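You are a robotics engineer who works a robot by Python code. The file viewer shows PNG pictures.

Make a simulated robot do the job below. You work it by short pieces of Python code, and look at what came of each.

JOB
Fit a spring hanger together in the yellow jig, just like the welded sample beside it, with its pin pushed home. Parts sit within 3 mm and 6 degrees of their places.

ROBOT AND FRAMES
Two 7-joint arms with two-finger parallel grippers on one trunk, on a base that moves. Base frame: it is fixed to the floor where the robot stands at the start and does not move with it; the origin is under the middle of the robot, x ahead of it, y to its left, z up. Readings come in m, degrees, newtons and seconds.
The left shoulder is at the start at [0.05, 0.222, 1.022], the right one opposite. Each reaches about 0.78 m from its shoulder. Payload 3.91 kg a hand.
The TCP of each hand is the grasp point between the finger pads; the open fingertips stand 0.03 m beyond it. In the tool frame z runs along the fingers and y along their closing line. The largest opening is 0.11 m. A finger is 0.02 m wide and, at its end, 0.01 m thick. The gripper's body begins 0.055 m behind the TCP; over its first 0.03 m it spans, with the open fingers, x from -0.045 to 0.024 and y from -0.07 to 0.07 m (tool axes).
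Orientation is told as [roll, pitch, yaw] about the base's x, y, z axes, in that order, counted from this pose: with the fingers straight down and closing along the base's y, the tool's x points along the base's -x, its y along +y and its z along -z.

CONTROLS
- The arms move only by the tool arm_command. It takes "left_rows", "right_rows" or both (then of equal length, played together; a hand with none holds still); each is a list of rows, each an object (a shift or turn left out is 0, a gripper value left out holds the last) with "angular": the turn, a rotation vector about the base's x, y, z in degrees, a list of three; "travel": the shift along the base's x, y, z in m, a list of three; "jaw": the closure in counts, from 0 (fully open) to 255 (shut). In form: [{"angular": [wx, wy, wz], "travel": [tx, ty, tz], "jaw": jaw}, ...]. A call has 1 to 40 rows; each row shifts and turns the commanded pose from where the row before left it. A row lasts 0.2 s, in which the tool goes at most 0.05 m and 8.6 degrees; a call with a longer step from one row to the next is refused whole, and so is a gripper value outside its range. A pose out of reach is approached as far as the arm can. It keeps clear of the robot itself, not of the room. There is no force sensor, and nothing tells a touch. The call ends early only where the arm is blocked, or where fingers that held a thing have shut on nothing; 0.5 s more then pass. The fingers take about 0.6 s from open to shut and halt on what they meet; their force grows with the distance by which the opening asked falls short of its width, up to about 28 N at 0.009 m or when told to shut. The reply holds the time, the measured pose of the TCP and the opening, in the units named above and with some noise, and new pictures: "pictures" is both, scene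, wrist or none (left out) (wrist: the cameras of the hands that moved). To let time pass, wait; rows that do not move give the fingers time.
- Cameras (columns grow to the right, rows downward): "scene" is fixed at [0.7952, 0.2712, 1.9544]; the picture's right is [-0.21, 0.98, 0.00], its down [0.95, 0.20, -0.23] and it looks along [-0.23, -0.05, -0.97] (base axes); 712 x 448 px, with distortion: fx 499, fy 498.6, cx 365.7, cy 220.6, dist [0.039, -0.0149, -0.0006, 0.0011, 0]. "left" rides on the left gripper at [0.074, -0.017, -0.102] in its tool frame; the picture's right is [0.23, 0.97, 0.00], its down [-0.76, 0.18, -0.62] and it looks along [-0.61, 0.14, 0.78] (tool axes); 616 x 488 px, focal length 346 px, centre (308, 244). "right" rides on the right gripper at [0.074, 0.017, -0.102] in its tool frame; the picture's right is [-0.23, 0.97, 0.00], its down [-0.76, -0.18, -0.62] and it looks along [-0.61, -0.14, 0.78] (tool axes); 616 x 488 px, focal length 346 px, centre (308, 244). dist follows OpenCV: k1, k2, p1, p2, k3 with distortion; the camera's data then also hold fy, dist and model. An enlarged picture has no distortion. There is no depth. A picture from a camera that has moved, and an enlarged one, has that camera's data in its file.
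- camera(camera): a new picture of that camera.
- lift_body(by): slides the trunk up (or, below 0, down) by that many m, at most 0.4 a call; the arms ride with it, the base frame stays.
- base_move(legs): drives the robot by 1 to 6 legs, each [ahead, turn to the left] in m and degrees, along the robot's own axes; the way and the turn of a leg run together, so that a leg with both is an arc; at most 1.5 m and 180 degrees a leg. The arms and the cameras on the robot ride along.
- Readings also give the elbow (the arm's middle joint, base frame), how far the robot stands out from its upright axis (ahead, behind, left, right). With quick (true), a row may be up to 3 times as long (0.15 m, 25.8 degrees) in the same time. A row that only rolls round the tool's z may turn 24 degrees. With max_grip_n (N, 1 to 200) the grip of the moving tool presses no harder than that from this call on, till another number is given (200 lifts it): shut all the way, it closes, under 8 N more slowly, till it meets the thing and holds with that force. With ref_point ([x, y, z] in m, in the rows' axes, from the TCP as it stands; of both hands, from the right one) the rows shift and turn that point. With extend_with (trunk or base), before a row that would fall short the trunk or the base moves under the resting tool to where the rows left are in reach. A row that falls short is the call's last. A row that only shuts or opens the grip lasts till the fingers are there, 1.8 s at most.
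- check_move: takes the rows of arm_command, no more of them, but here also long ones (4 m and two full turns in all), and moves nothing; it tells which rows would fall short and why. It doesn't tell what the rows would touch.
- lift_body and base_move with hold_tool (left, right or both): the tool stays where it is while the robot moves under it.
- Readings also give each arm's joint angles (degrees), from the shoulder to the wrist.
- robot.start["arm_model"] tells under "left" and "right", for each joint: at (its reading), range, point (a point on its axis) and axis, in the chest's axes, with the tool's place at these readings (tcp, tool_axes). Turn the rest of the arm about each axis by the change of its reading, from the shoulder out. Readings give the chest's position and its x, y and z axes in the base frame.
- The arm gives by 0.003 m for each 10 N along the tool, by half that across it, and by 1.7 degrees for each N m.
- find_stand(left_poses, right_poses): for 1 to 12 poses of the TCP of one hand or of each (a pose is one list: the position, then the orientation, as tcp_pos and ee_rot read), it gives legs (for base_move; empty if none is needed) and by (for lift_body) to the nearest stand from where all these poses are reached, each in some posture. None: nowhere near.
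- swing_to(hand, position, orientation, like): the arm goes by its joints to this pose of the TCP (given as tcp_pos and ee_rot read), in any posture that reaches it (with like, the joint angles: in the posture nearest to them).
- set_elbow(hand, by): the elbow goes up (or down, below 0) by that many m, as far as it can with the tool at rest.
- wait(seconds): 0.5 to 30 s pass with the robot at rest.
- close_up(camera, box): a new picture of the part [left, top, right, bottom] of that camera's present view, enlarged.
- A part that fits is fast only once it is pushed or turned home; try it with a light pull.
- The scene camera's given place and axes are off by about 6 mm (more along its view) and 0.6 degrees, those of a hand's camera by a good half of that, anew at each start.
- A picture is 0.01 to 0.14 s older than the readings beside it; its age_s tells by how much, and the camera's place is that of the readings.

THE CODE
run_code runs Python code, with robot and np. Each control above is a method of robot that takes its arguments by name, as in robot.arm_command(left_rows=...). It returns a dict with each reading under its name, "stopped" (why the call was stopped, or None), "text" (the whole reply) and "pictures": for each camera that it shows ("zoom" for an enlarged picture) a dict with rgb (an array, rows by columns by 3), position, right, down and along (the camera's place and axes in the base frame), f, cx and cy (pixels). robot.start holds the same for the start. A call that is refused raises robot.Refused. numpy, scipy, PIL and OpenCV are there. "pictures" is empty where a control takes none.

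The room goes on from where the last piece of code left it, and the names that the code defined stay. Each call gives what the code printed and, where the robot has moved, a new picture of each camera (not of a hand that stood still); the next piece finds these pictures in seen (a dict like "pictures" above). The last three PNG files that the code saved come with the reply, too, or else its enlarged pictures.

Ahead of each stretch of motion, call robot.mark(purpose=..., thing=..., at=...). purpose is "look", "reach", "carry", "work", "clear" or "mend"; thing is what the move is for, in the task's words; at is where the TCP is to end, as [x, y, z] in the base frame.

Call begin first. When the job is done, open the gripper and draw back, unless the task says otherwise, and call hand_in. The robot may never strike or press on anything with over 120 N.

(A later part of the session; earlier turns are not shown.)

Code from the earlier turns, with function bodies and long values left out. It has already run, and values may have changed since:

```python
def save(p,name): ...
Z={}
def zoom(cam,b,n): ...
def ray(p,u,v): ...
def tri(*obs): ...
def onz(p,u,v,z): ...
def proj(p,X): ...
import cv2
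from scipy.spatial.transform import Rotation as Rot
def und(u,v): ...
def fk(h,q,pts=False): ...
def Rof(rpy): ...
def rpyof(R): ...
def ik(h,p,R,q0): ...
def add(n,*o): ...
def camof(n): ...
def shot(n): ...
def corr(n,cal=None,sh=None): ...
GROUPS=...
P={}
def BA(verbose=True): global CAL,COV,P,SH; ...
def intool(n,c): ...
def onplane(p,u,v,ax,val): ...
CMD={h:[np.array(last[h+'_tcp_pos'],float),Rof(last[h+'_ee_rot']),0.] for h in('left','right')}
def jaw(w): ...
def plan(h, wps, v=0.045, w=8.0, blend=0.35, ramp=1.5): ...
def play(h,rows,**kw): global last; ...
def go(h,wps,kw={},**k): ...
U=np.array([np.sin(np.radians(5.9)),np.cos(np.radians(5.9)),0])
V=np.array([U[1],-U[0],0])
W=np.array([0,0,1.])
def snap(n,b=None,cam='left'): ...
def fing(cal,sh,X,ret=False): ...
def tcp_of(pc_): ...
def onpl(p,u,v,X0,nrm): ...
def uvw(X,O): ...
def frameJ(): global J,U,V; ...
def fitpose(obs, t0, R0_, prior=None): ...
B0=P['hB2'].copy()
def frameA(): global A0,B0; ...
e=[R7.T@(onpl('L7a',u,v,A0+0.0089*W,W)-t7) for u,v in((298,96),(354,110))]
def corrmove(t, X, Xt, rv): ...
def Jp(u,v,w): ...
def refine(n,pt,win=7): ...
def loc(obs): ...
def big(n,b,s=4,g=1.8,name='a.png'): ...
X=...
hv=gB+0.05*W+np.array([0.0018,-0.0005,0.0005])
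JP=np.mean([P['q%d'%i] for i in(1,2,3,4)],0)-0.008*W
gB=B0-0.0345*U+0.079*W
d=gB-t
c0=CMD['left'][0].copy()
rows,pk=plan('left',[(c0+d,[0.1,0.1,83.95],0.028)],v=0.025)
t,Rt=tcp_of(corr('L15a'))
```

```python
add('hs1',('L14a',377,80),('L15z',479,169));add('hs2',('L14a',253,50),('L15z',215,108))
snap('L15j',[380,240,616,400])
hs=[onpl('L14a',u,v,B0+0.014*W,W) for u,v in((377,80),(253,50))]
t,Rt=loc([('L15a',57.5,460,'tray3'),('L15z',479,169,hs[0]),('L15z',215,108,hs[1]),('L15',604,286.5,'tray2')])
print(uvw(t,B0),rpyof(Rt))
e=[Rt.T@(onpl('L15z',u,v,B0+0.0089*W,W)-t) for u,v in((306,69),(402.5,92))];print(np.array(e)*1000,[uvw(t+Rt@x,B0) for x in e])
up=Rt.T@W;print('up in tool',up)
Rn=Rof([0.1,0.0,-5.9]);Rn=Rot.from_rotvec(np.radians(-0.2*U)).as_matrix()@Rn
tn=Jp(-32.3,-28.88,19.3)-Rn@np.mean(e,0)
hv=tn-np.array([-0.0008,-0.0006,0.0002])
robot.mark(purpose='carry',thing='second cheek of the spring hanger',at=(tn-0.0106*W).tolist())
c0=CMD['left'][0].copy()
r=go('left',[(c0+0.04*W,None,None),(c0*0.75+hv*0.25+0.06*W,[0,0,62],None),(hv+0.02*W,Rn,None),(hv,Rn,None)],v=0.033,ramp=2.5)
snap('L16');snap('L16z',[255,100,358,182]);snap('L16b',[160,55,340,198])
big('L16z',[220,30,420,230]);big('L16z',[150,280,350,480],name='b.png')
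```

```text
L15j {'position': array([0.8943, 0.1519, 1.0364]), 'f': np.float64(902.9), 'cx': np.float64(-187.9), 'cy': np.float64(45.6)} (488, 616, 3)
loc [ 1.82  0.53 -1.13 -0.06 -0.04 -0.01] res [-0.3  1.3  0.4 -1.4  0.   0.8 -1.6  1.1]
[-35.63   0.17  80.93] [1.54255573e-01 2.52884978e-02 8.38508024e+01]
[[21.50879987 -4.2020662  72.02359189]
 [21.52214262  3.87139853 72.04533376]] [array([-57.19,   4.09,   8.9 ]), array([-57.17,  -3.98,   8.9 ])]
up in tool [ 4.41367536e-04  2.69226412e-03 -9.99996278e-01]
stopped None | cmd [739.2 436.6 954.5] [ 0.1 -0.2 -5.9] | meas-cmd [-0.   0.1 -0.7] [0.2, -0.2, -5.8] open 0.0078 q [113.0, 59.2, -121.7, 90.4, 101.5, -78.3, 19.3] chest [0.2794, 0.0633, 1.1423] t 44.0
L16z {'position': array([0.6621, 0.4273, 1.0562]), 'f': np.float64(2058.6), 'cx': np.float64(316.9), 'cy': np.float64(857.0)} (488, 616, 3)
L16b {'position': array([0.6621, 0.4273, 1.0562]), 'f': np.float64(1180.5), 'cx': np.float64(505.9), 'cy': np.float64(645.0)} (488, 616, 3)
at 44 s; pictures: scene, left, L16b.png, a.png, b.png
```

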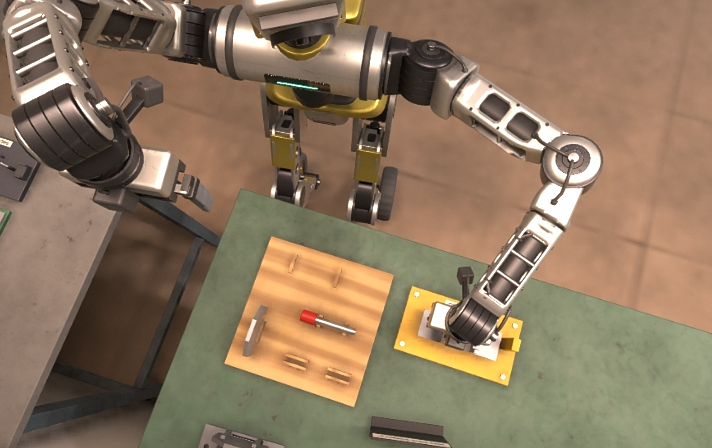

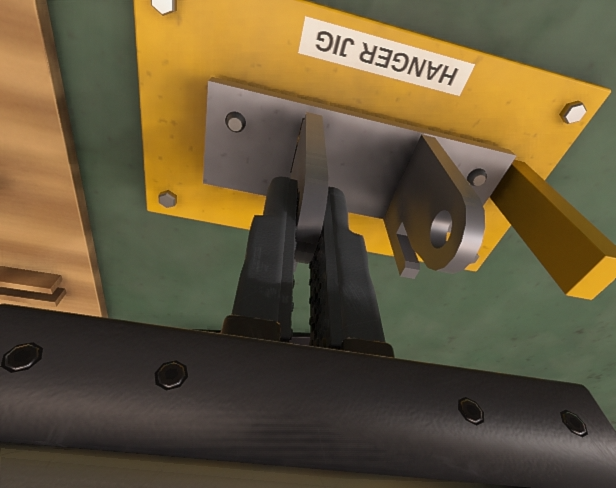

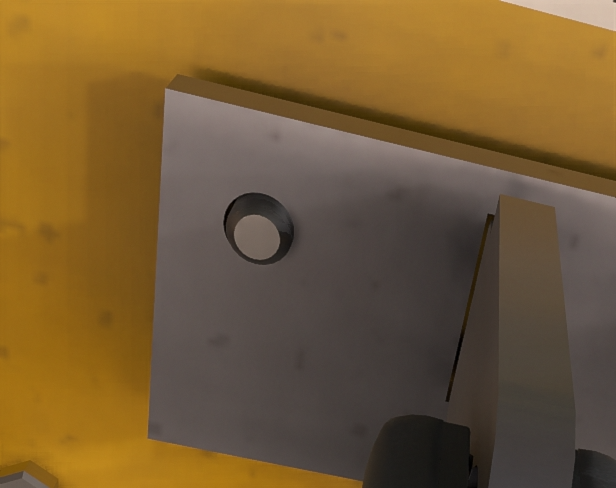

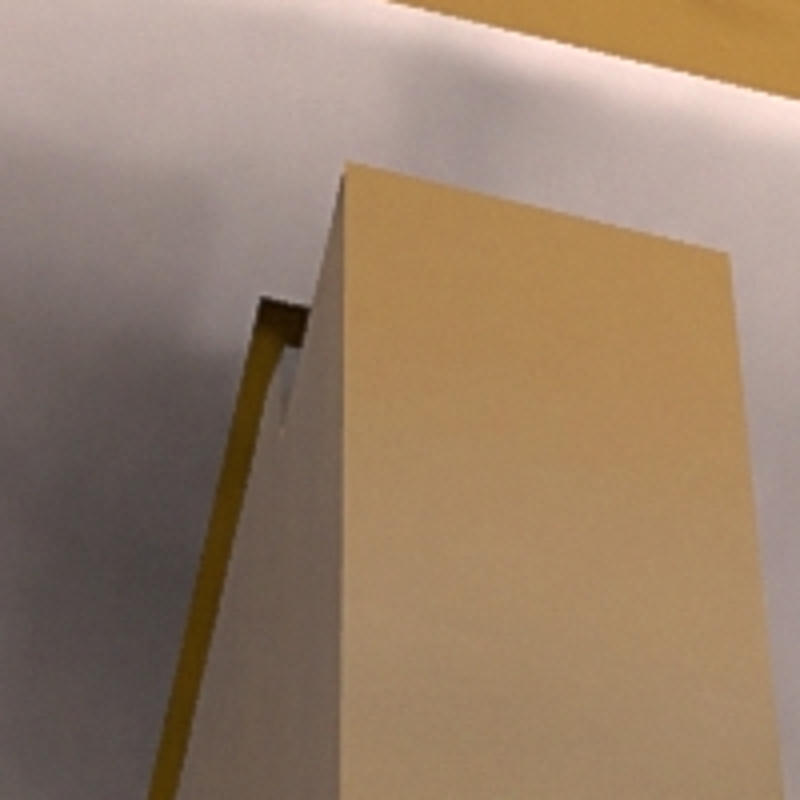

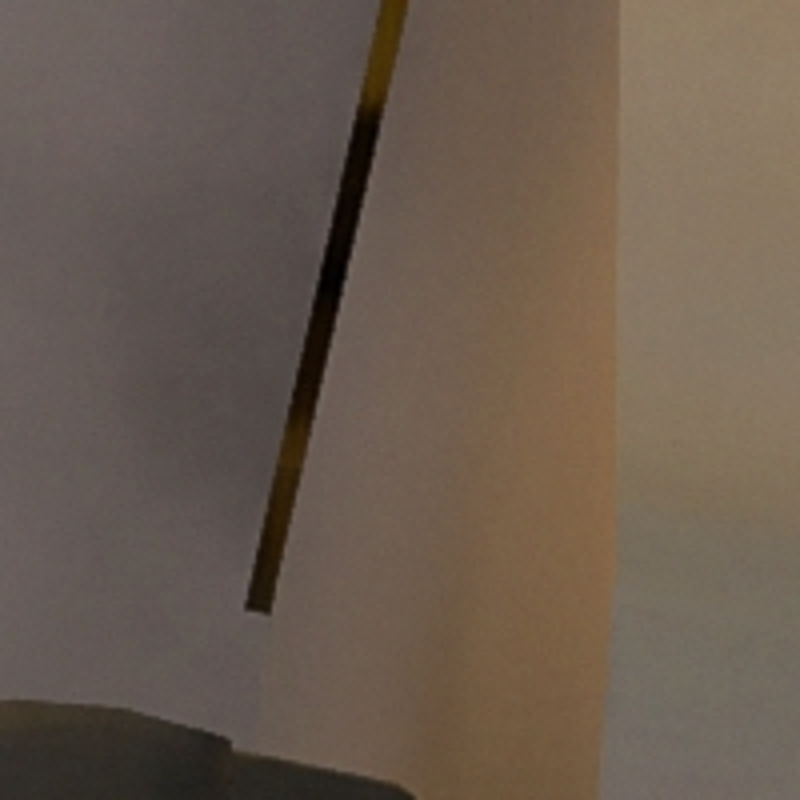

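```python
snap('L16c',[370,125,570,283])
q=proj(corr('L16c'),P['q2']);print(q,refine('L16c',q))
t,Rt=loc([('L16b',165,89,'q1'),('L16b',148,438,'q4'),('L16b',258.5,228.5,'qh1'),('L16z',220+261/4-.5,30+296/4-.5,'t11'),('L16z',150+245/4-.5,280+610/4-.5,'t14')])
q=proj(corr('L16c'),P['q2']);print(q,refine('L16c',q))
```

```text
L16c {'position': array([0.6621, 0.4273, 1.0562]), 'f': np.float64(1065.4), 'cx': np.float64(-191.0), 'cy': np.float64(367.2)} (488, 616, 3)
[447.41766459  95.44833933] [450.6412   95.08566]
loc [-0.52 -0.02 -0.29  0.01 -0.07  0.07] res [ 0.6  0.1 -0.8 -0.2 -1.  -0.9  0.4  1.   0.2 -0.5]
[450.59929618  95.17770934] [450.64273  95.08695]
at 44 s; pictures: L16c.png
```

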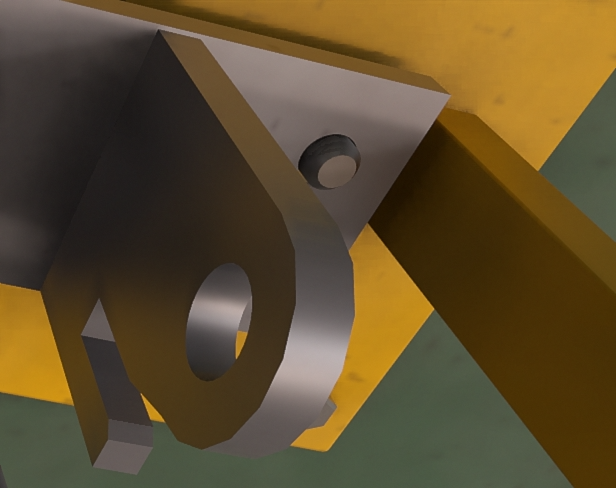

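```python
t,Rt=loc([('L16c',450.6,95.1,'q2'),('L16b',165,89,'q1'),('L16b',148,438,'q4'),('L16b',258.5,228.5,'qh1'),('L16z',220+261/4-.5,30+296/4-.5,'t11'),('L16z',150+245/4-.5,280+610/4-.5,'t14')])
print('now',uvw(t,JP),rpyof(Rt),(t-CMD['left'][0])*1000)
for u,v in((220+346/4-.5,30+162/4-.5),(220+729/4-.5,30+254/4-.5)):
    X=onpl('L16z',u,v,t+Rt@e[0],Rt[:,2]);print(uvw(X,JP),Rt.T@(X-t)*1000)
zt=uvw(X,JP)[2]-8.07
def gaps(n,zt,sn,tn,sf,tf):
    a=lambda p:(220+p[0]/4-.5,30+p[1]/4-.5);b=lambda p:(150+p[0]/4-.5,280+p[1]/4-.5)
    S1=onpl(n,*a(sn),Jp(0,0,8),W);S2=onpl(n,*b(sf),Jp(0,0,8),W)
    print(n,'near',uvw(onpl(n,*a(tn),Jp(0,0,zt),W),S1),'far',uvw(onpl(n,*b(tf),Jp(0,0,zt),W),S2))
gaps('L16z',zt,(261,296),(282,343),(245,610),(271,614))
gaps('L10z',8,(298,206),(309,263),(259,566),(288,572))
gaps('L11z',8.7,(309,232),(311,254),(273,582),(286,584))
print('first cheek',[uvw(onpl('L16c',u,v,Jp(0,0,60.1),W),JP) for u,v in((93,466),(137,474),(152,446),(108,439))],[uvw(onpl('L16c',u,v,Jp(0,0,8),W),JP) for u,v in((159,29),(202,39),(41,290))])
```

```text
loc [-0.52 -0.02 -0.29  0.01 -0.07  0.08] res [-0.   0.   0.6  0.1 -0.8 -0.2 -1.  -0.9  0.4  1.   0.2 -0.5]
now [-31.92  -8.16  91.59] [ 0.13813997 -0.31531685 -5.9649396 ] [-1.30878148 -0.20882042  0.37924578]
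[-35.91 -29.2   19.44] [21.43141737 -4.18397728 72.02359189]
[-27.9  -29.2   19.46] [21.43700586  3.82998112 72.02359189]
L16z near [ 0.43 -0.28  3.39] far [ 0.4  -1.8   3.39]
L10z near [0.5 1.1 0. ] far [ 0.69 -0.01  0.  ]
L11z near [0.1  0.21 0.7 ] far [ 0.26 -0.38  0.7 ]
first cheek [array([27.85, 28.4 , 60.1 ]), array([35.89, 28.46, 60.1 ]), array([35.57, 21.82, 60.1 ]), array([27.81, 22.01, 60.1 ])] [array([ 27.94, -28.15,   8.  ]), array([ 36.06, -28.22,   8.  ]), array([28.12, 28.72,  8.  ])]
at 44 s; pictures: none, as the robot has not moved
```

```python
c0=CMD['left'][0].copy()
r=go('left',[(c0-0.0027*W+0.00043*V-0.00023*U,None,None)],v=0.003)
snap('L17z',[255,100,358,182]);snap('L17b',[160,55,340,198]);snap('L17c',[370,125,570,283])
big('L17z',[220,30,420,230]);big('L17z',[150,280,350,480],name='b.png')
def autoloc(pairs,guess=None):
    # pairs: (new pic, old pic, point name); the patch round the point in the old picture is looked up in the new
    ob=[]
    for n,o,k in pairs:
        q=proj(corr(o),P[k]);g0=cv2.cvtColor(np.asarray(Z[o]['rgb']),cv2.COLOR_RGB2LAB).astype(np.float32);g1=cv2.cvtColor(np.asarray(Z[n]['rgb']),cv2.COLOR_RGB2LAB).astype(np.float32)
        T=cv2.getRectSubPix(g0,(25,25),tuple(q));q1=np.round(proj(corr(n),P[k]));I=cv2.getRectSubPix(g1,(85,85),tuple(q1))
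        M=cv2.matchTemplate(I,T,cv2.TM_CCOEFF_NORMED);j,i=np.unravel_index(M[1:-1,1:-1].argmax(),M[1:-1,1:-1].shape);i+=1;j+=1
        yy,xx=np.mgrid[-1:2,-1:2];A=np.c_[xx.ravel()**2,yy.ravel()**2,(xx*yy).ravel(),xx.ravel(),yy.ravel(),np.ones(9)];c=np.linalg.lstsq(A,M[j-1:j+2,i-1:i+2].ravel(),rcond=None)[0]
        s=-np.linalg.solve([[2*c[0],c[2]],[c[2],2*c[1]]],c[3:5]);ob.append((n,q1[0]+i-30+s[0],q1[1]+j-30+s[1],k));print(k,np.round(ob[-1][1:3],1),round(float(M[j,i]),3))
    return loc(ob)
t,Rt=autoloc([('L17b','L16b','q1'),('L17b','L16b','q4'),('L17c','L16c','q2')])
print('now',uvw(t,JP),rpyof(Rt),(t-CMD['left'][0])*1000)
```

```text
stopped None | cmd [739.7 436.3 951.8] [ 0.1 -0.2 -5.9] | meas-cmd [ 0.8 -0.2  0.6] [0.1, -0.2, -5.8] open 0.0078 q [112.5, 58.9, -121.6, 90.1, 101.4, -77.9, 19.4] chest [0.2795, 0.0633, 1.1424] t 44.7
L17z {'position': array([0.6639, 0.4255, 1.0536]), 'f': np.float64(2058.6), 'cx': np.float64(316.9), 'cy': np.float64(857.0)} (488, 616, 3)
L17b {'position': array([0.6639, 0.4255, 1.0536]), 'f': np.float64(1180.5), 'cx': np.float64(505.9), 'cy': np.float64(645.0)} (488, 616, 3)
L17c {'position': array([0.6639, 0.4255, 1.0536]), 'f': np.float64(1065.4), 'cx': np.float64(-191.0), 'cy': np.float64(367.2)} (488, 616, 3)
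q1 [169.6  82.2] 0.985
q4 [150.1 434.7] 0.992
q2 [461.4  92.6] 0.97
loc [ 0.34  0.8  -1.5  -0.02 -0.01  0.07] res [ 0.1 -0.4 -0.3  0.2  0.2  0.4]
now [-32.62  -6.67  90.34] [ 0.12072234 -0.23828485 -5.8677488 ] [-0.2957885  -0.78937673  1.83295252]
at 45 s; pictures: scene, L17c.png, a.png, b.png
```

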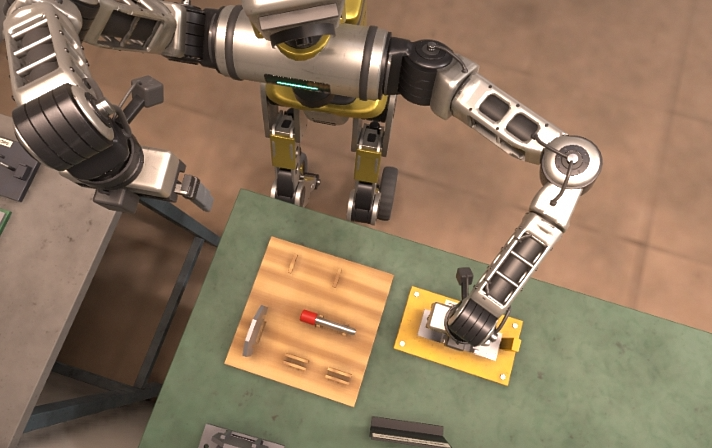

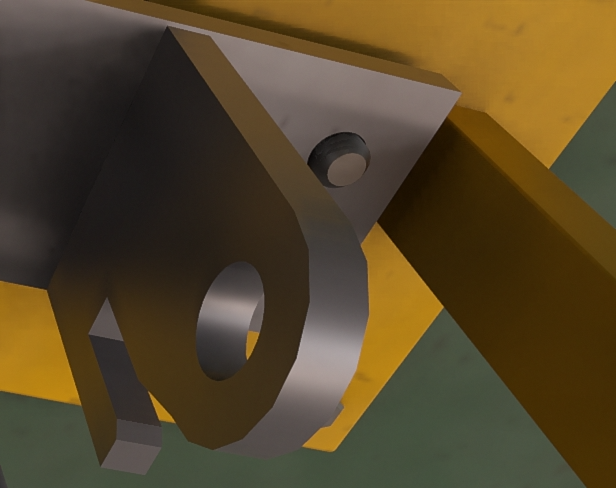

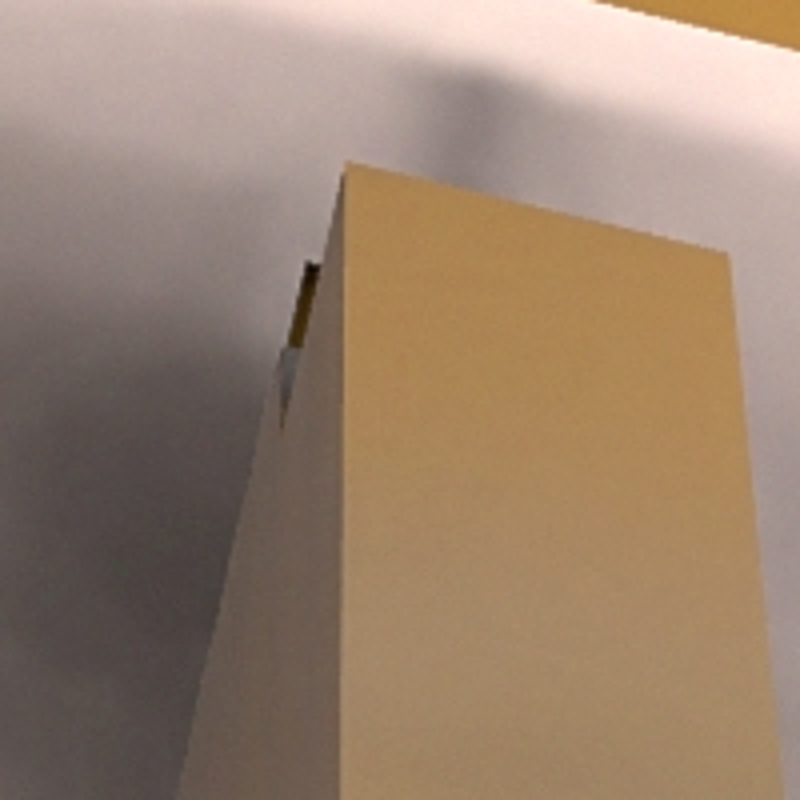

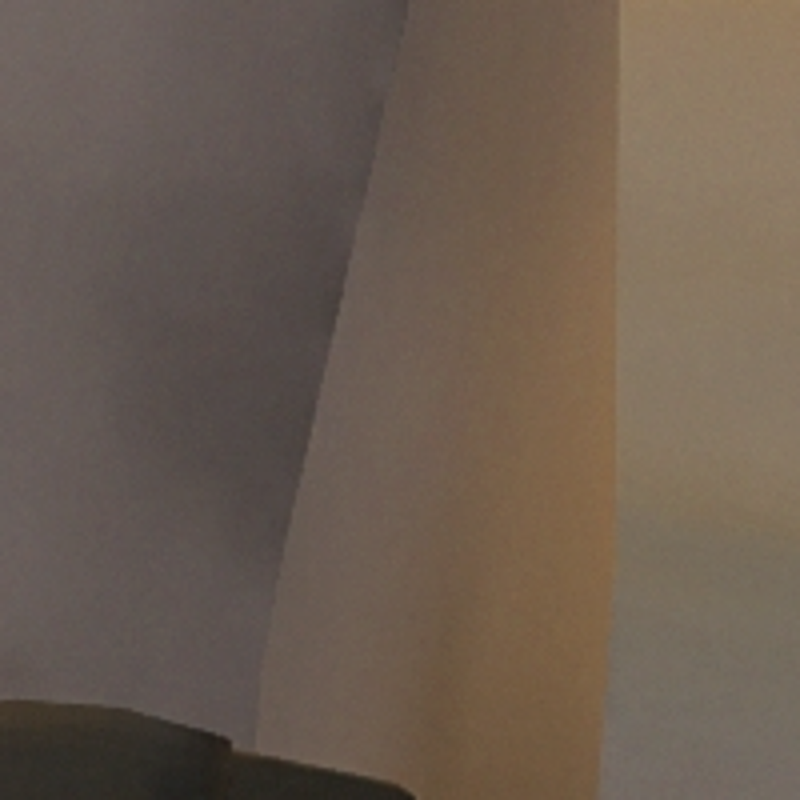

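```python
X=t+Rt@e[0];zt=uvw(X,JP)[2]-8.07
C=onpl('L17z',220+281/4-.5,30+345/4-.5,Jp(0,0,zt),W);S1=onpl('L17z',220+306/4-.5,30+261/4-.5,Jp(0,0,8),W);print(uvw(C,S1))
Ct=Rt.T@(C-t);OFF=np.array([-0.0008,-0.0005,0.0008]);Rb=CMD['left'][1].copy()
def wp(u,v,w,al,be):
    R=Rot.from_rotvec(np.radians(-al*U+be*V)).as_matrix()@Rb
    return (S1+(u*U+v*V+w*W)/1000-R@Ct-OFF,R,None)
robot.mark(purpose='work',thing='second cheek of the spring hanger',at=Jp(-32.2,-7.7,80.8).tolist())
def chain(segs):
    keep=[CMD['left'][0].copy(),CMD['left'][1].copy(),CMD['left'][2]];rows=[]
    for w_,n in segs:
        d=(w_[0]-CMD['left'][0])/n;a=np.degrees(Rot.from_matrix(w_[1]@CMD['left'][1].T).as_rotvec())/n
        rows+=[dict(travel=d.tolist(),angular=a.tolist()) for i in range(n)];CMD['left'][0]=w_[0];CMD['left'][1]=w_[1]
    CMD['left']=keep;return rows
r=play('left',chain([(wp(1.3,1.5,1.2,2.5,4),3),(wp(1.3,1.5,-2,2.5,4),2),(wp(-1.6,1.5,-2.8,2.5,4),4)]))
snap('L18z',[255,100,358,182]);big('L18z',[220,30,420,230]);big('L18z',[150,280,350,480],name='b.png')
```

```text
[-0.27  1.15  2.15]
stopped None | cmd [736.3 429.4 948.5] [ 4.1 -2.7 -6. ] | meas-cmd [-1.1  1.5 -0.3] [4.3, -2.5, -5.8] open 0.0079 q [113.4, 59.5, -122.6, 95.5, 95.5, -76.4, 25.2] chest [0.2794, 0.0636, 1.1423] t 46.7
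L18z {'position': array([0.6544, 0.4149, 1.0443]), 'f': np.float64(2058.6), 'cx': np.float64(316.9), 'cy': np.float64(857.0)} (488, 616, 3)
at 47 s; pictures: scene, left, L18z.png, a.png, b.png
```

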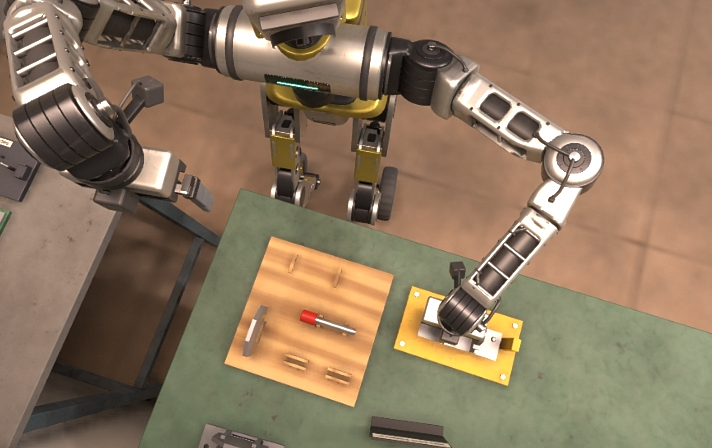

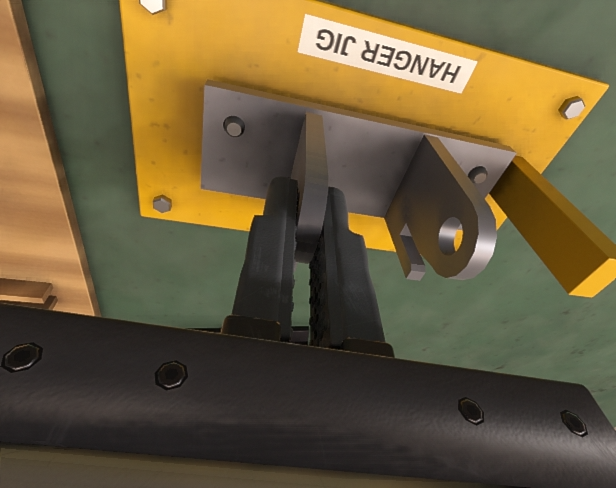

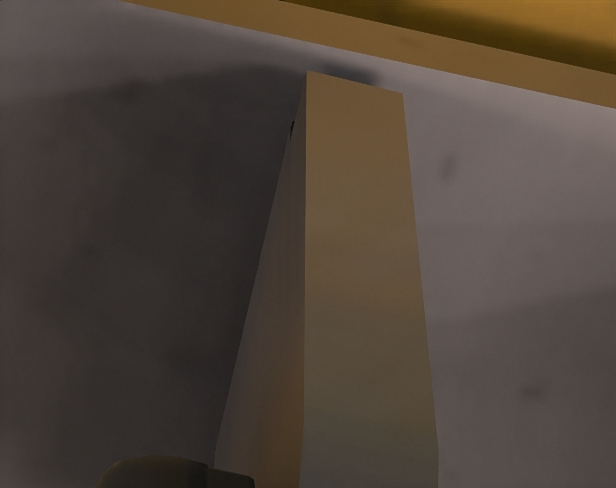

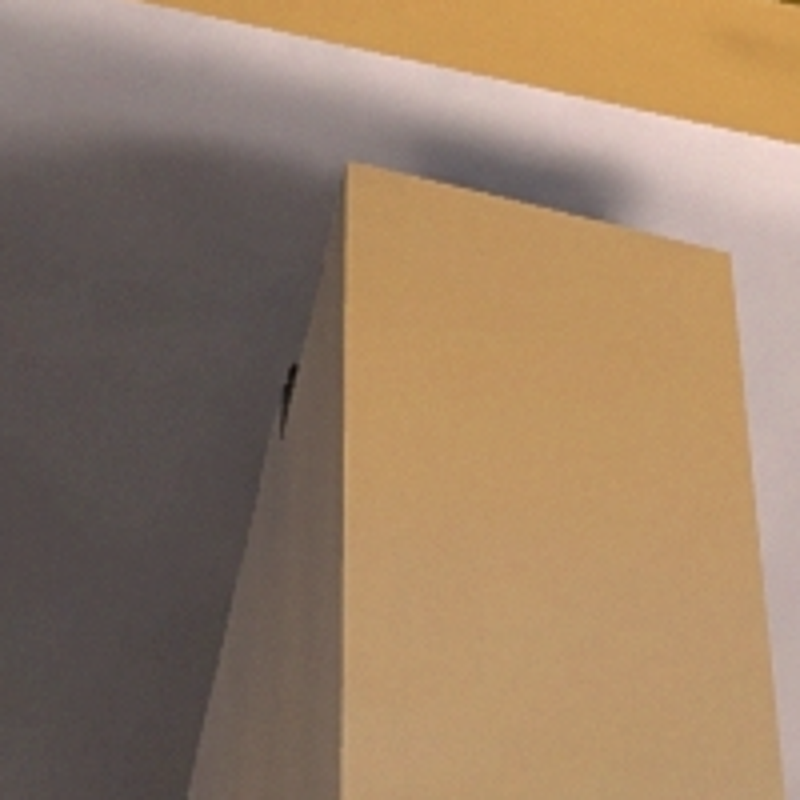

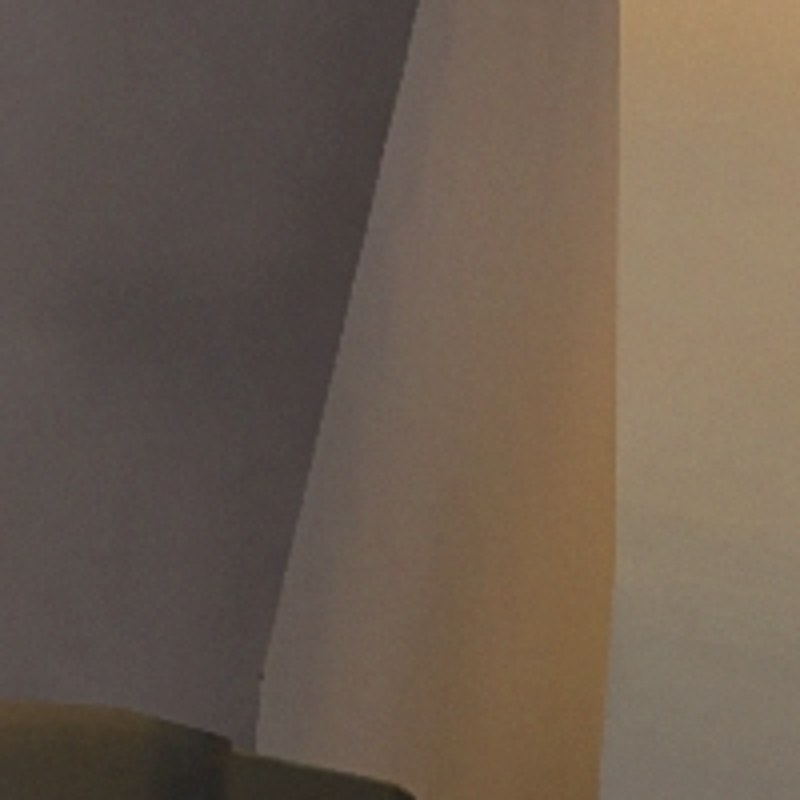

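```python
snap('L18b',[160,55,340,198]);snap('L18c',[370,125,570,283])
t,Rt=autoloc([('L18b','L16b','q1'),('L18b','L16b','q4'),('L18c','L16c','q2')])
print('now',uvw(t,JP),rpyof(Rt),(t-CMD['left'][0])*1000,'corner',uvw(t+Rt@Ct,S1),'far',uvw(t+Rt@(Ct+[-0.032,0.008,0]),S1))
```

```text
L18b {'position': array([0.6544, 0.4149, 1.0443]), 'f': np.float64(1180.5), 'cx': np.float64(505.9), 'cy': np.float64(645.0)} (488, 616, 3)
L18c {'position': array([0.6544, 0.4149, 1.0443]), 'f': np.float64(1065.4), 'cx': np.float64(-191.0), 'cy': np.float64(367.2)} (488, 616, 3)
q1 [153.5 102.4] 0.945
q4 [138.6 456.4] 0.979
q2 [451.1  86.3] 0.916
loc [-0.94  0.95 -0.77 -0.04 -0.07  0.06] res [ 0.2 -0.5 -0.3  0.4 -0.1  0.5]
now [-38.   -10.1   85.26] [ 4.2995169  -2.6337608  -5.89519742] [-0.96049691  1.07745953  0.03777649] corner [ 0.21  1.08 -3.54] far [ 8.2  33.02 -1.47]
at 47 s; pictures: L18b.png, L18c.png
```

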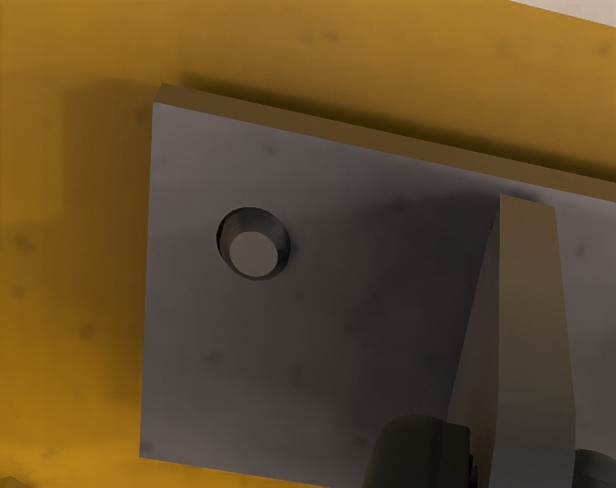

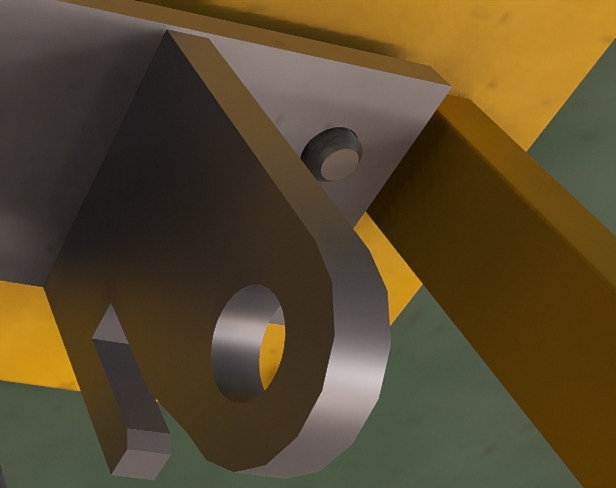

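```python
r=play('left',chain([(wp(0.2,0.4,-4,0,0),4),(wp(0.2,0.3,-10.5,0,0),3)]))
snap('L19z',[255,100,358,182]);snap('L19b',[160,55,340,198]);snap('L19c',[380,135,580,293])
t,Rt=autoloc([('L19b','L16b','q1'),('L19b','L16b','q4'),('L19c','L16c','q2')])
print('now',uvw(t,JP),rpyof(Rt),(t-CMD['left'][0])*1000,'corner',uvw(t+Rt@Ct,S1),'shoulder',uvw(t+Rt@e[0],JP))
```

```text
stopped None | cmd [739.4 436.6 940.2] [ 0.1 -0.2 -5.9] | meas-cmd [ 0.8 -0.4  3.2] [0.1, -0.3, -5.8] open 0.0079 q [110.9, 59.0, -121.2, 90.0, 100.7, -77.1, 19.3] chest [0.2788, 0.0633, 1.1431] t 48.3
L19z {'position': array([0.6634, 0.4256, 1.0458]), 'f': np.float64(2058.6), 'cx': np.float64(316.9), 'cy': np.float64(857.0)} (488, 616, 3)
L19b {'position': array([0.6634, 0.4256, 1.0458]), 'f': np.float64(1180.5), 'cx': np.float64(505.9), 'cy': np.float64(645.0)} (488, 616, 3)
L19c {'position': array([0.6634, 0.4256, 1.0458]), 'f': np.float64(1065.4), 'cx': np.float64(-221.8), 'cy': np.float64(336.4)} (488, 616, 3)
q1 [152.2 105.5] 0.978
q4 [135.1 466.1] 0.988
q2 [453.2  89.1] 0.982
loc [ 0.39 -0.15 -0.22 -0.01 -0.04  0.07] res [ 0.4 -0.6 -0.3  0.5 -0.2  0.3]
now [-32.43  -7.27  80.86] [ 0.1422358  -0.16526225 -5.8409084 ] [-0.640573   -0.82597399  3.97519768] corner [-0.06  0.45 -7.32] shoulder [-36.49 -28.56   8.76]
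at 48 s; pictures: scene, left, L19z.png, L19b.png, L19c.png
```

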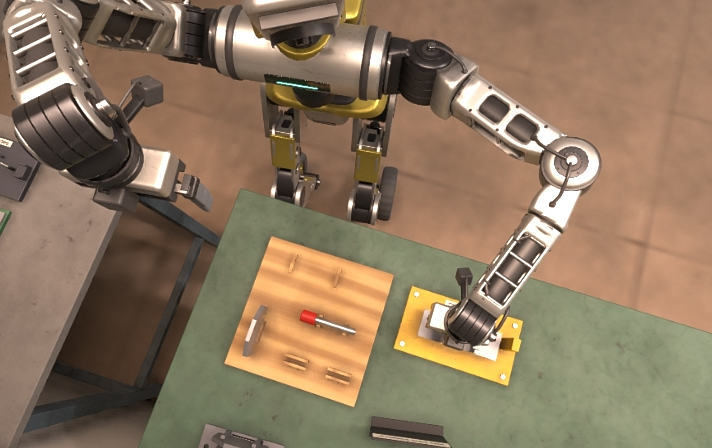

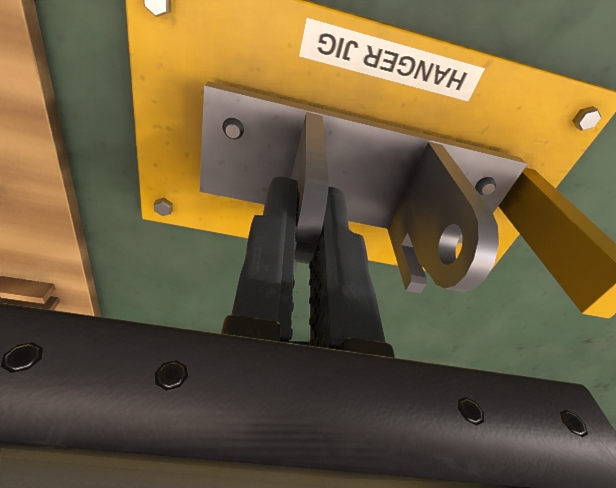

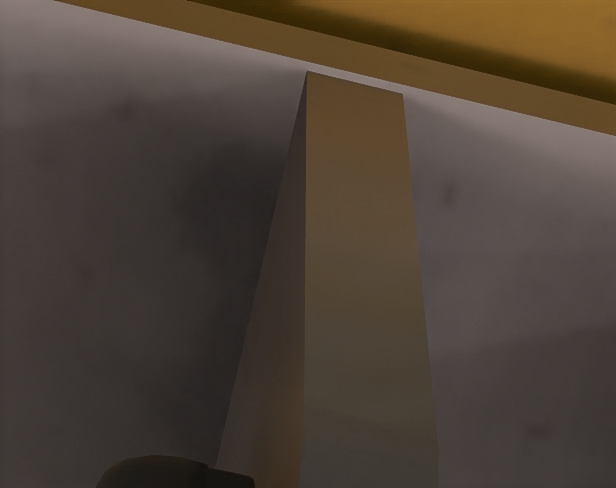

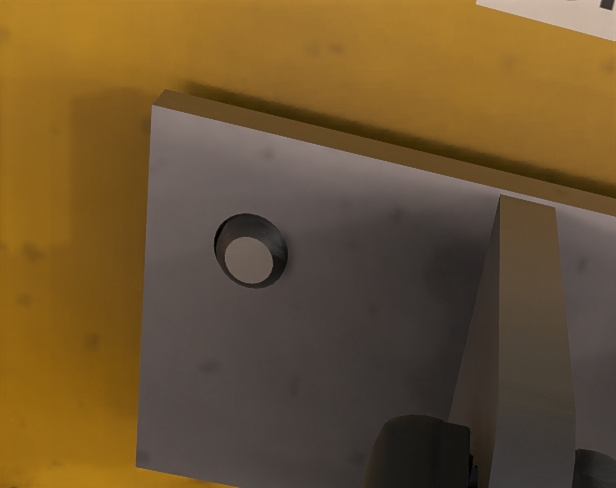

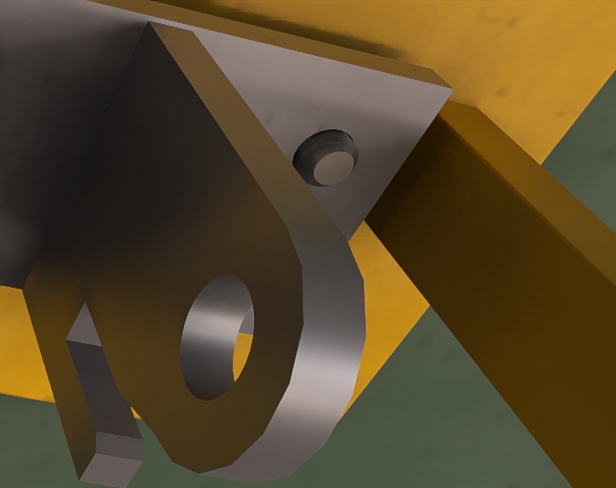

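```python
BR=(P['b1']+P['b4'])/2;BR=BR+U*(((P['b2']+P['b3'])/2-BR)@U);BR[2]=P['b2'][2]-0.070
for k in('b1','b2','b3','b4','b5','b6'): print(k,uvw(P[k],BR))
F=BR+0.004*U
for n,u,v in(('L7b',163,96),('L7b',271,114),('L7b',274,133),('L7b',222,239),('L7b',286,248),('L7b',330,141),('L6b',403,226),('L6b',436,231),('L6b',444,172),('L6b',509,177)): print(n,uvw(onpl(n,u,v,F,U),BR))
gC=BR+0.0635*W
robot.mark(purpose='clear',thing='second cheek of the spring hanger',at=Jp(-32,-7,135).tolist())
play('left',[dict(travel=[0,0,0.002],jaw=int(jaw(0.03))),dict()])
robot.mark(purpose='reach',thing='cross plate of the spring hanger',at=gC.tolist())
c0=CMD['left'][0].copy();hv=gC+0.045*W+np.array([0.0018,-0.0005,0.0005])
rows,pk=plan('left',[(c0+0.062*W,None,None),(hv+0.02*W+0.01*U,None,0.04),(hv,[0,0.1,-5.9],None)],v=0.04,ramp=2)
print(robot.check_move(left_rows=rows)['text'])
r=play('left',rows)
snap('L20');snap('L20a',[200,30,430,212]);snap('L20h',[230,130,380,249]);zoom('scene',[402,298,521,373],'Sj6')
t,Rt=tcp_of(corr('L20a'));print(uvw(t,BR),rpyof(Rt),(t-CMD['left'][0])*1000)
```

```text
b1 [  3.53 -53.96  43.93]
b2 [ 3.96 21.91 70.  ]
b3 [-3.96 22.13 69.9 ]
b4 [ 4.59 53.96 44.97]
b5 [  5.05 -53.46   1.14]
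b6 [  4.31 -36.09  26.68]
L7b [  4.   -53.91   0.07]
L7b [  4.   -37.77  -0.05]
L7b [  4.   -36.08   3.91]
L7b [  4.   -36.24  26.39]
L7b [  4.   -27.45  26.16]
L7b [  4.   -27.76   3.58]
L6b [ 4.   27.91 26.39]
L6b [ 4.   36.06 26.11]
L6b [ 4.   36.63  2.72]
L6b [ 4.   54.05 -0.19]
stopped None | cmd [739.4 436.6 942.2] [ 0.1 -0.2 -5.9] | meas-cmd [-0.8  0.4 -1.1] [0.1, -0.2, -5.8] open 0.0301 q [110.8, 59.0, -121.2, 90.0, 100.6, -77.0, 19.4] chest [0.2792, 0.0635, 1.1428] t 49.0
every row is in reach
stopped None | cmd [830.6  42.6 963.7] [-0.   0.1 -5.9] | meas-cmd [ 1.1 -0.6  2.4] [0.0, -0.1, -5.8] open 0.0392 q [99.0, -9.4, -110.7, 39.7, 112.8, -83.1, 38.6] chest [0.2792, 0.0634, 1.1431] t 52.3
L20a {'position': array([0.7554, 0.0315, 1.0663]), 'f': np.float64(926.5), 'cx': np.float64(289.3), 'cy': np.float64(573.4)} (488, 616, 3)
L20h {'position': array([0.7554, 0.0315, 1.0663]), 'f': np.float64(1418.6), 'cx': np.float64(320.3), 'cy': np.float64(467.5)} (488, 616, 3)
Sj6 {'position': array([0.7952, 0.2712, 1.9544]), 'f': np.float64(2989.0), 'cx': np.float64(-215.1), 'cy': np.float64(-461.9)} (449, 712, 3)
[ -1.59   2.13 109.64] [ 0.01100643 -0.03304918 -5.66133018] [ 0.1567137  -1.30124319  0.64451717]
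at 52 s; pictures: scene, left, L20a.png, L20h.png, Sj6.png
```

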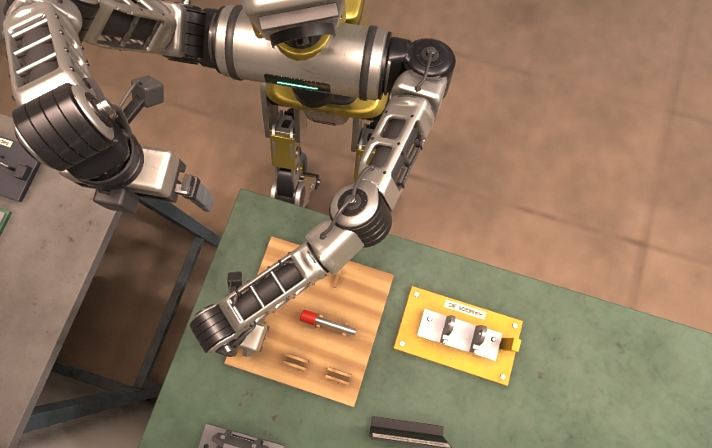

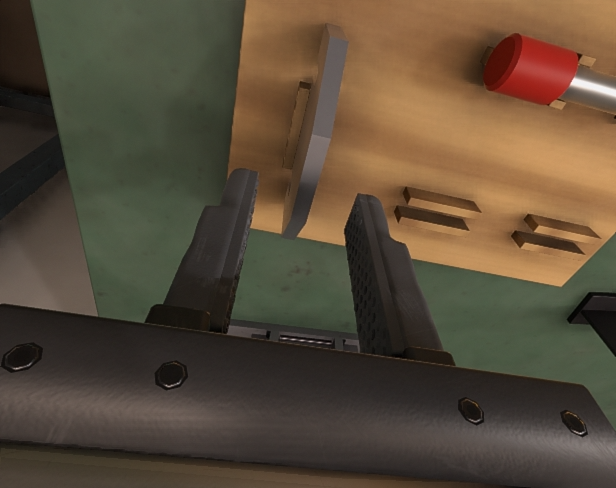

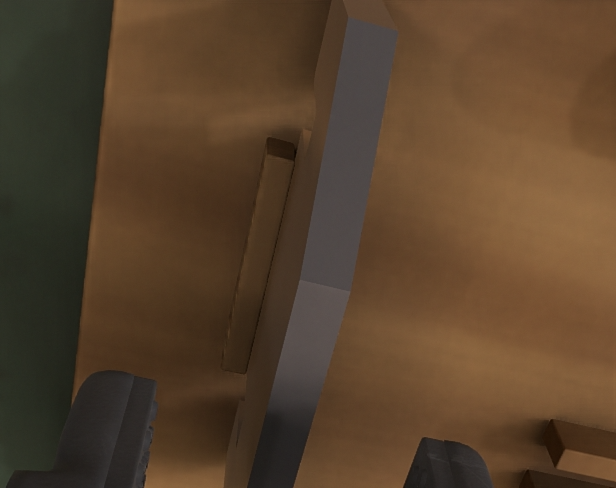

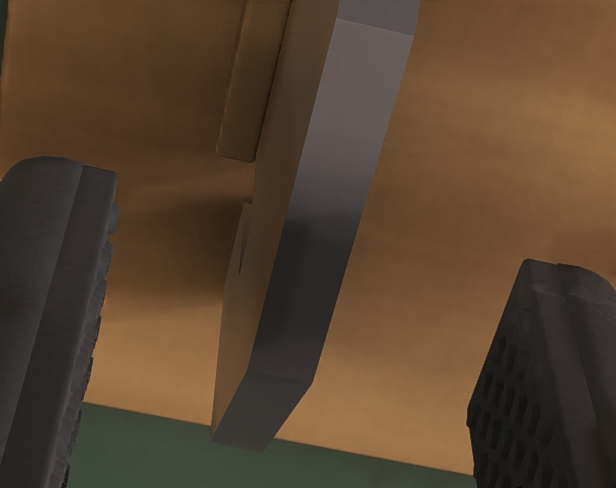

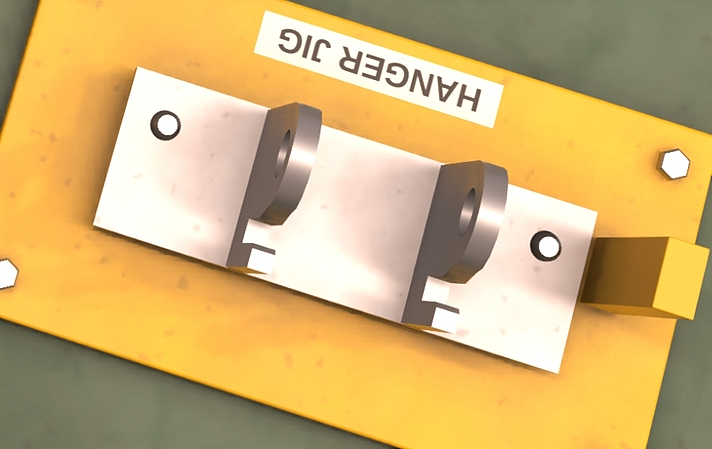

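```python
snap('L20p',[460,10,616,134])
add('b1',('L20a',398,30));add('b7',('bridge',397,49),('L20a',348,18));add('b8',('bridge',339,150),('L20h',335,17));add('b9',('bridge',365,158),('L20h',414,36));add('b3',('L20h',248,369));add('b2',('L20h',314,382));add('b4',('L20h',265,451));add('b10',('bridge',267,410),('L20h',210,441))
add('tray3',('L20',562,286))
GROUPS+= [['b2','b3','b8','b9'],['b1','b4','b7','b10']]
BA(False);frameJ();JP=np.mean([P['q%d'%i] for i in(1,2,3,4)],0)-0.008*W
BR=np.mean([P[k] for k in('b2','b3','b8','b9')],0)-0.07*W
for k in GROUPS[-2]+GROUPS[-1]: print(k,uvw(P[k],BR))
t,Rt=tcp_of(corr('L20a'));print(uvw(t,BR),rpyof(Rt),(t-CMD['left'][0])*1000)
for u,v in((252,249),(275.5,256),(270,274.5),(246,267),(436,307),(460,314),(455,333.5),(431,326)): print(uvw(onpl('Sj6',u,v,Jp(0,0,60),W),JP))
```

```text
L20p {'position': array([0.7554, 0.0315, 1.0663]), 'f': np.float64(1361.4), 'cx': np.float64(-596.1), 'cy': np.float64(920.9)} (488, 616, 3)
scene [ 3.84  2.95 -6.5  -0.07 -0.04  0.17] +- [1.73 1.83 2.45 0.09 0.09 0.06]
left [ 1.22 -3.47  2.73 -0.36  0.2  -0.17] +- [0.16 1.49 1.88 0.06 0.05 0.05]
right [ 3.76  4.45 -3.48 -0.08 -0.05 -0.4 ] +- [1.22 1.98 2.   0.13 0.11 0.08]
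bad hr1 ('L2c', 534, 56) [ 0.2 -3.1]
cost 120.6093156138923 360
J [749.33652088 467.76479515 862.96352803] ang 5.891013000147036
b2 [ 4.1  21.88 70.02]
b3 [-3.91 21.99 69.96]
b8 [ -4.17 -21.94  70.  ]
b9 [  3.98 -21.93  70.02]
b1 [  3.8  -53.94  44.08]
b4 [ 4.23 53.87 44.07]
b7 [ -4.   -53.7   44.05]
b10 [-3.9  53.92 44.03]
[ -1.92   1.29 110.44] [ 0.01165995 -0.05963997 -5.67245006] [-0.23935097 -1.41293326  1.48551148]
[-36.24  22.42  60.  ]
[-28.08  22.24  60.  ]
[-28.23  28.64  60.  ]
[-36.59  28.72  60.  ]
[27.73 22.   60.  ]
[35.99 21.76 60.  ]
[35.99 28.4  60.  ]
[27.71 28.48 60.  ]
at 52 s; pictures: L20p.png
```

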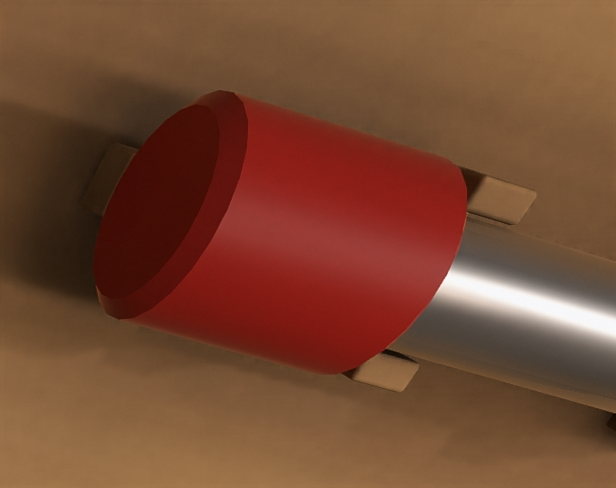

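```python
gC=BR+0.063*W
d=gC-t;c0=CMD['left'][0].copy();print(d)
robot.mark(purpose='reach',thing='cross plate of the spring hanger',at=gC.tolist())
rows,pk=plan('left',[(c0+d-0.0005*V,[0.05,0.1,-6.0],0.028)],v=0.025)
r=play('left',rows+[dict(jaw=255)])
snap('L21');snap('L21a',[240,15,420,158]);snap('L21b',[190,160,616,497-9]);snap('L21p',[470,20,616,160])
t,Rt=tcp_of(corr('L21a'));print(uvw(t,BR),rpyof(Rt),(t-CMD['left'][0])*1000)
```

```text
[-0.00108275  0.00203939 -0.04744224]
stopped None | cmd [829.1  44.7 916.3] [ 0.05  0.1  -6.  ] | meas-cmd [ 0.5 -1.7  0. ] [-0.1, -0.1, -5.9] open 0.0077 q [93.8, -8.9, -111.4, 40.2, 109.7, -78.9, 38.9] chest [0.2793, 0.0634, 1.1431] t 54.1
L21a {'position': array([0.7553, 0.0355, 1.019 ]), 'f': np.float64(1180.5), 'cx': np.float64(232.9), 'cy': np.float64(781.5)} (488, 616, 3)
L21b {'position': array([0.7553, 0.0355, 1.019 ]), 'f': np.float64(500.2), 'cx': np.float64(170.6), 'cy': np.float64(135.2)} (488, 616, 3)
L21p {'position': array([0.7553, 0.0355, 1.019 ]), 'f': np.float64(1205.8), 'cx': np.float64(-457.6), 'cy': np.float64(780.8)} (488, 616, 3)
[ 1.85  1.2  62.27] [-0.12570984 -0.04406377 -5.74434179] [1.6461558  0.25462804 0.76019757]
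at 54 s; pictures: scene, left, L21a.png, L21b.png, L21p.png
```

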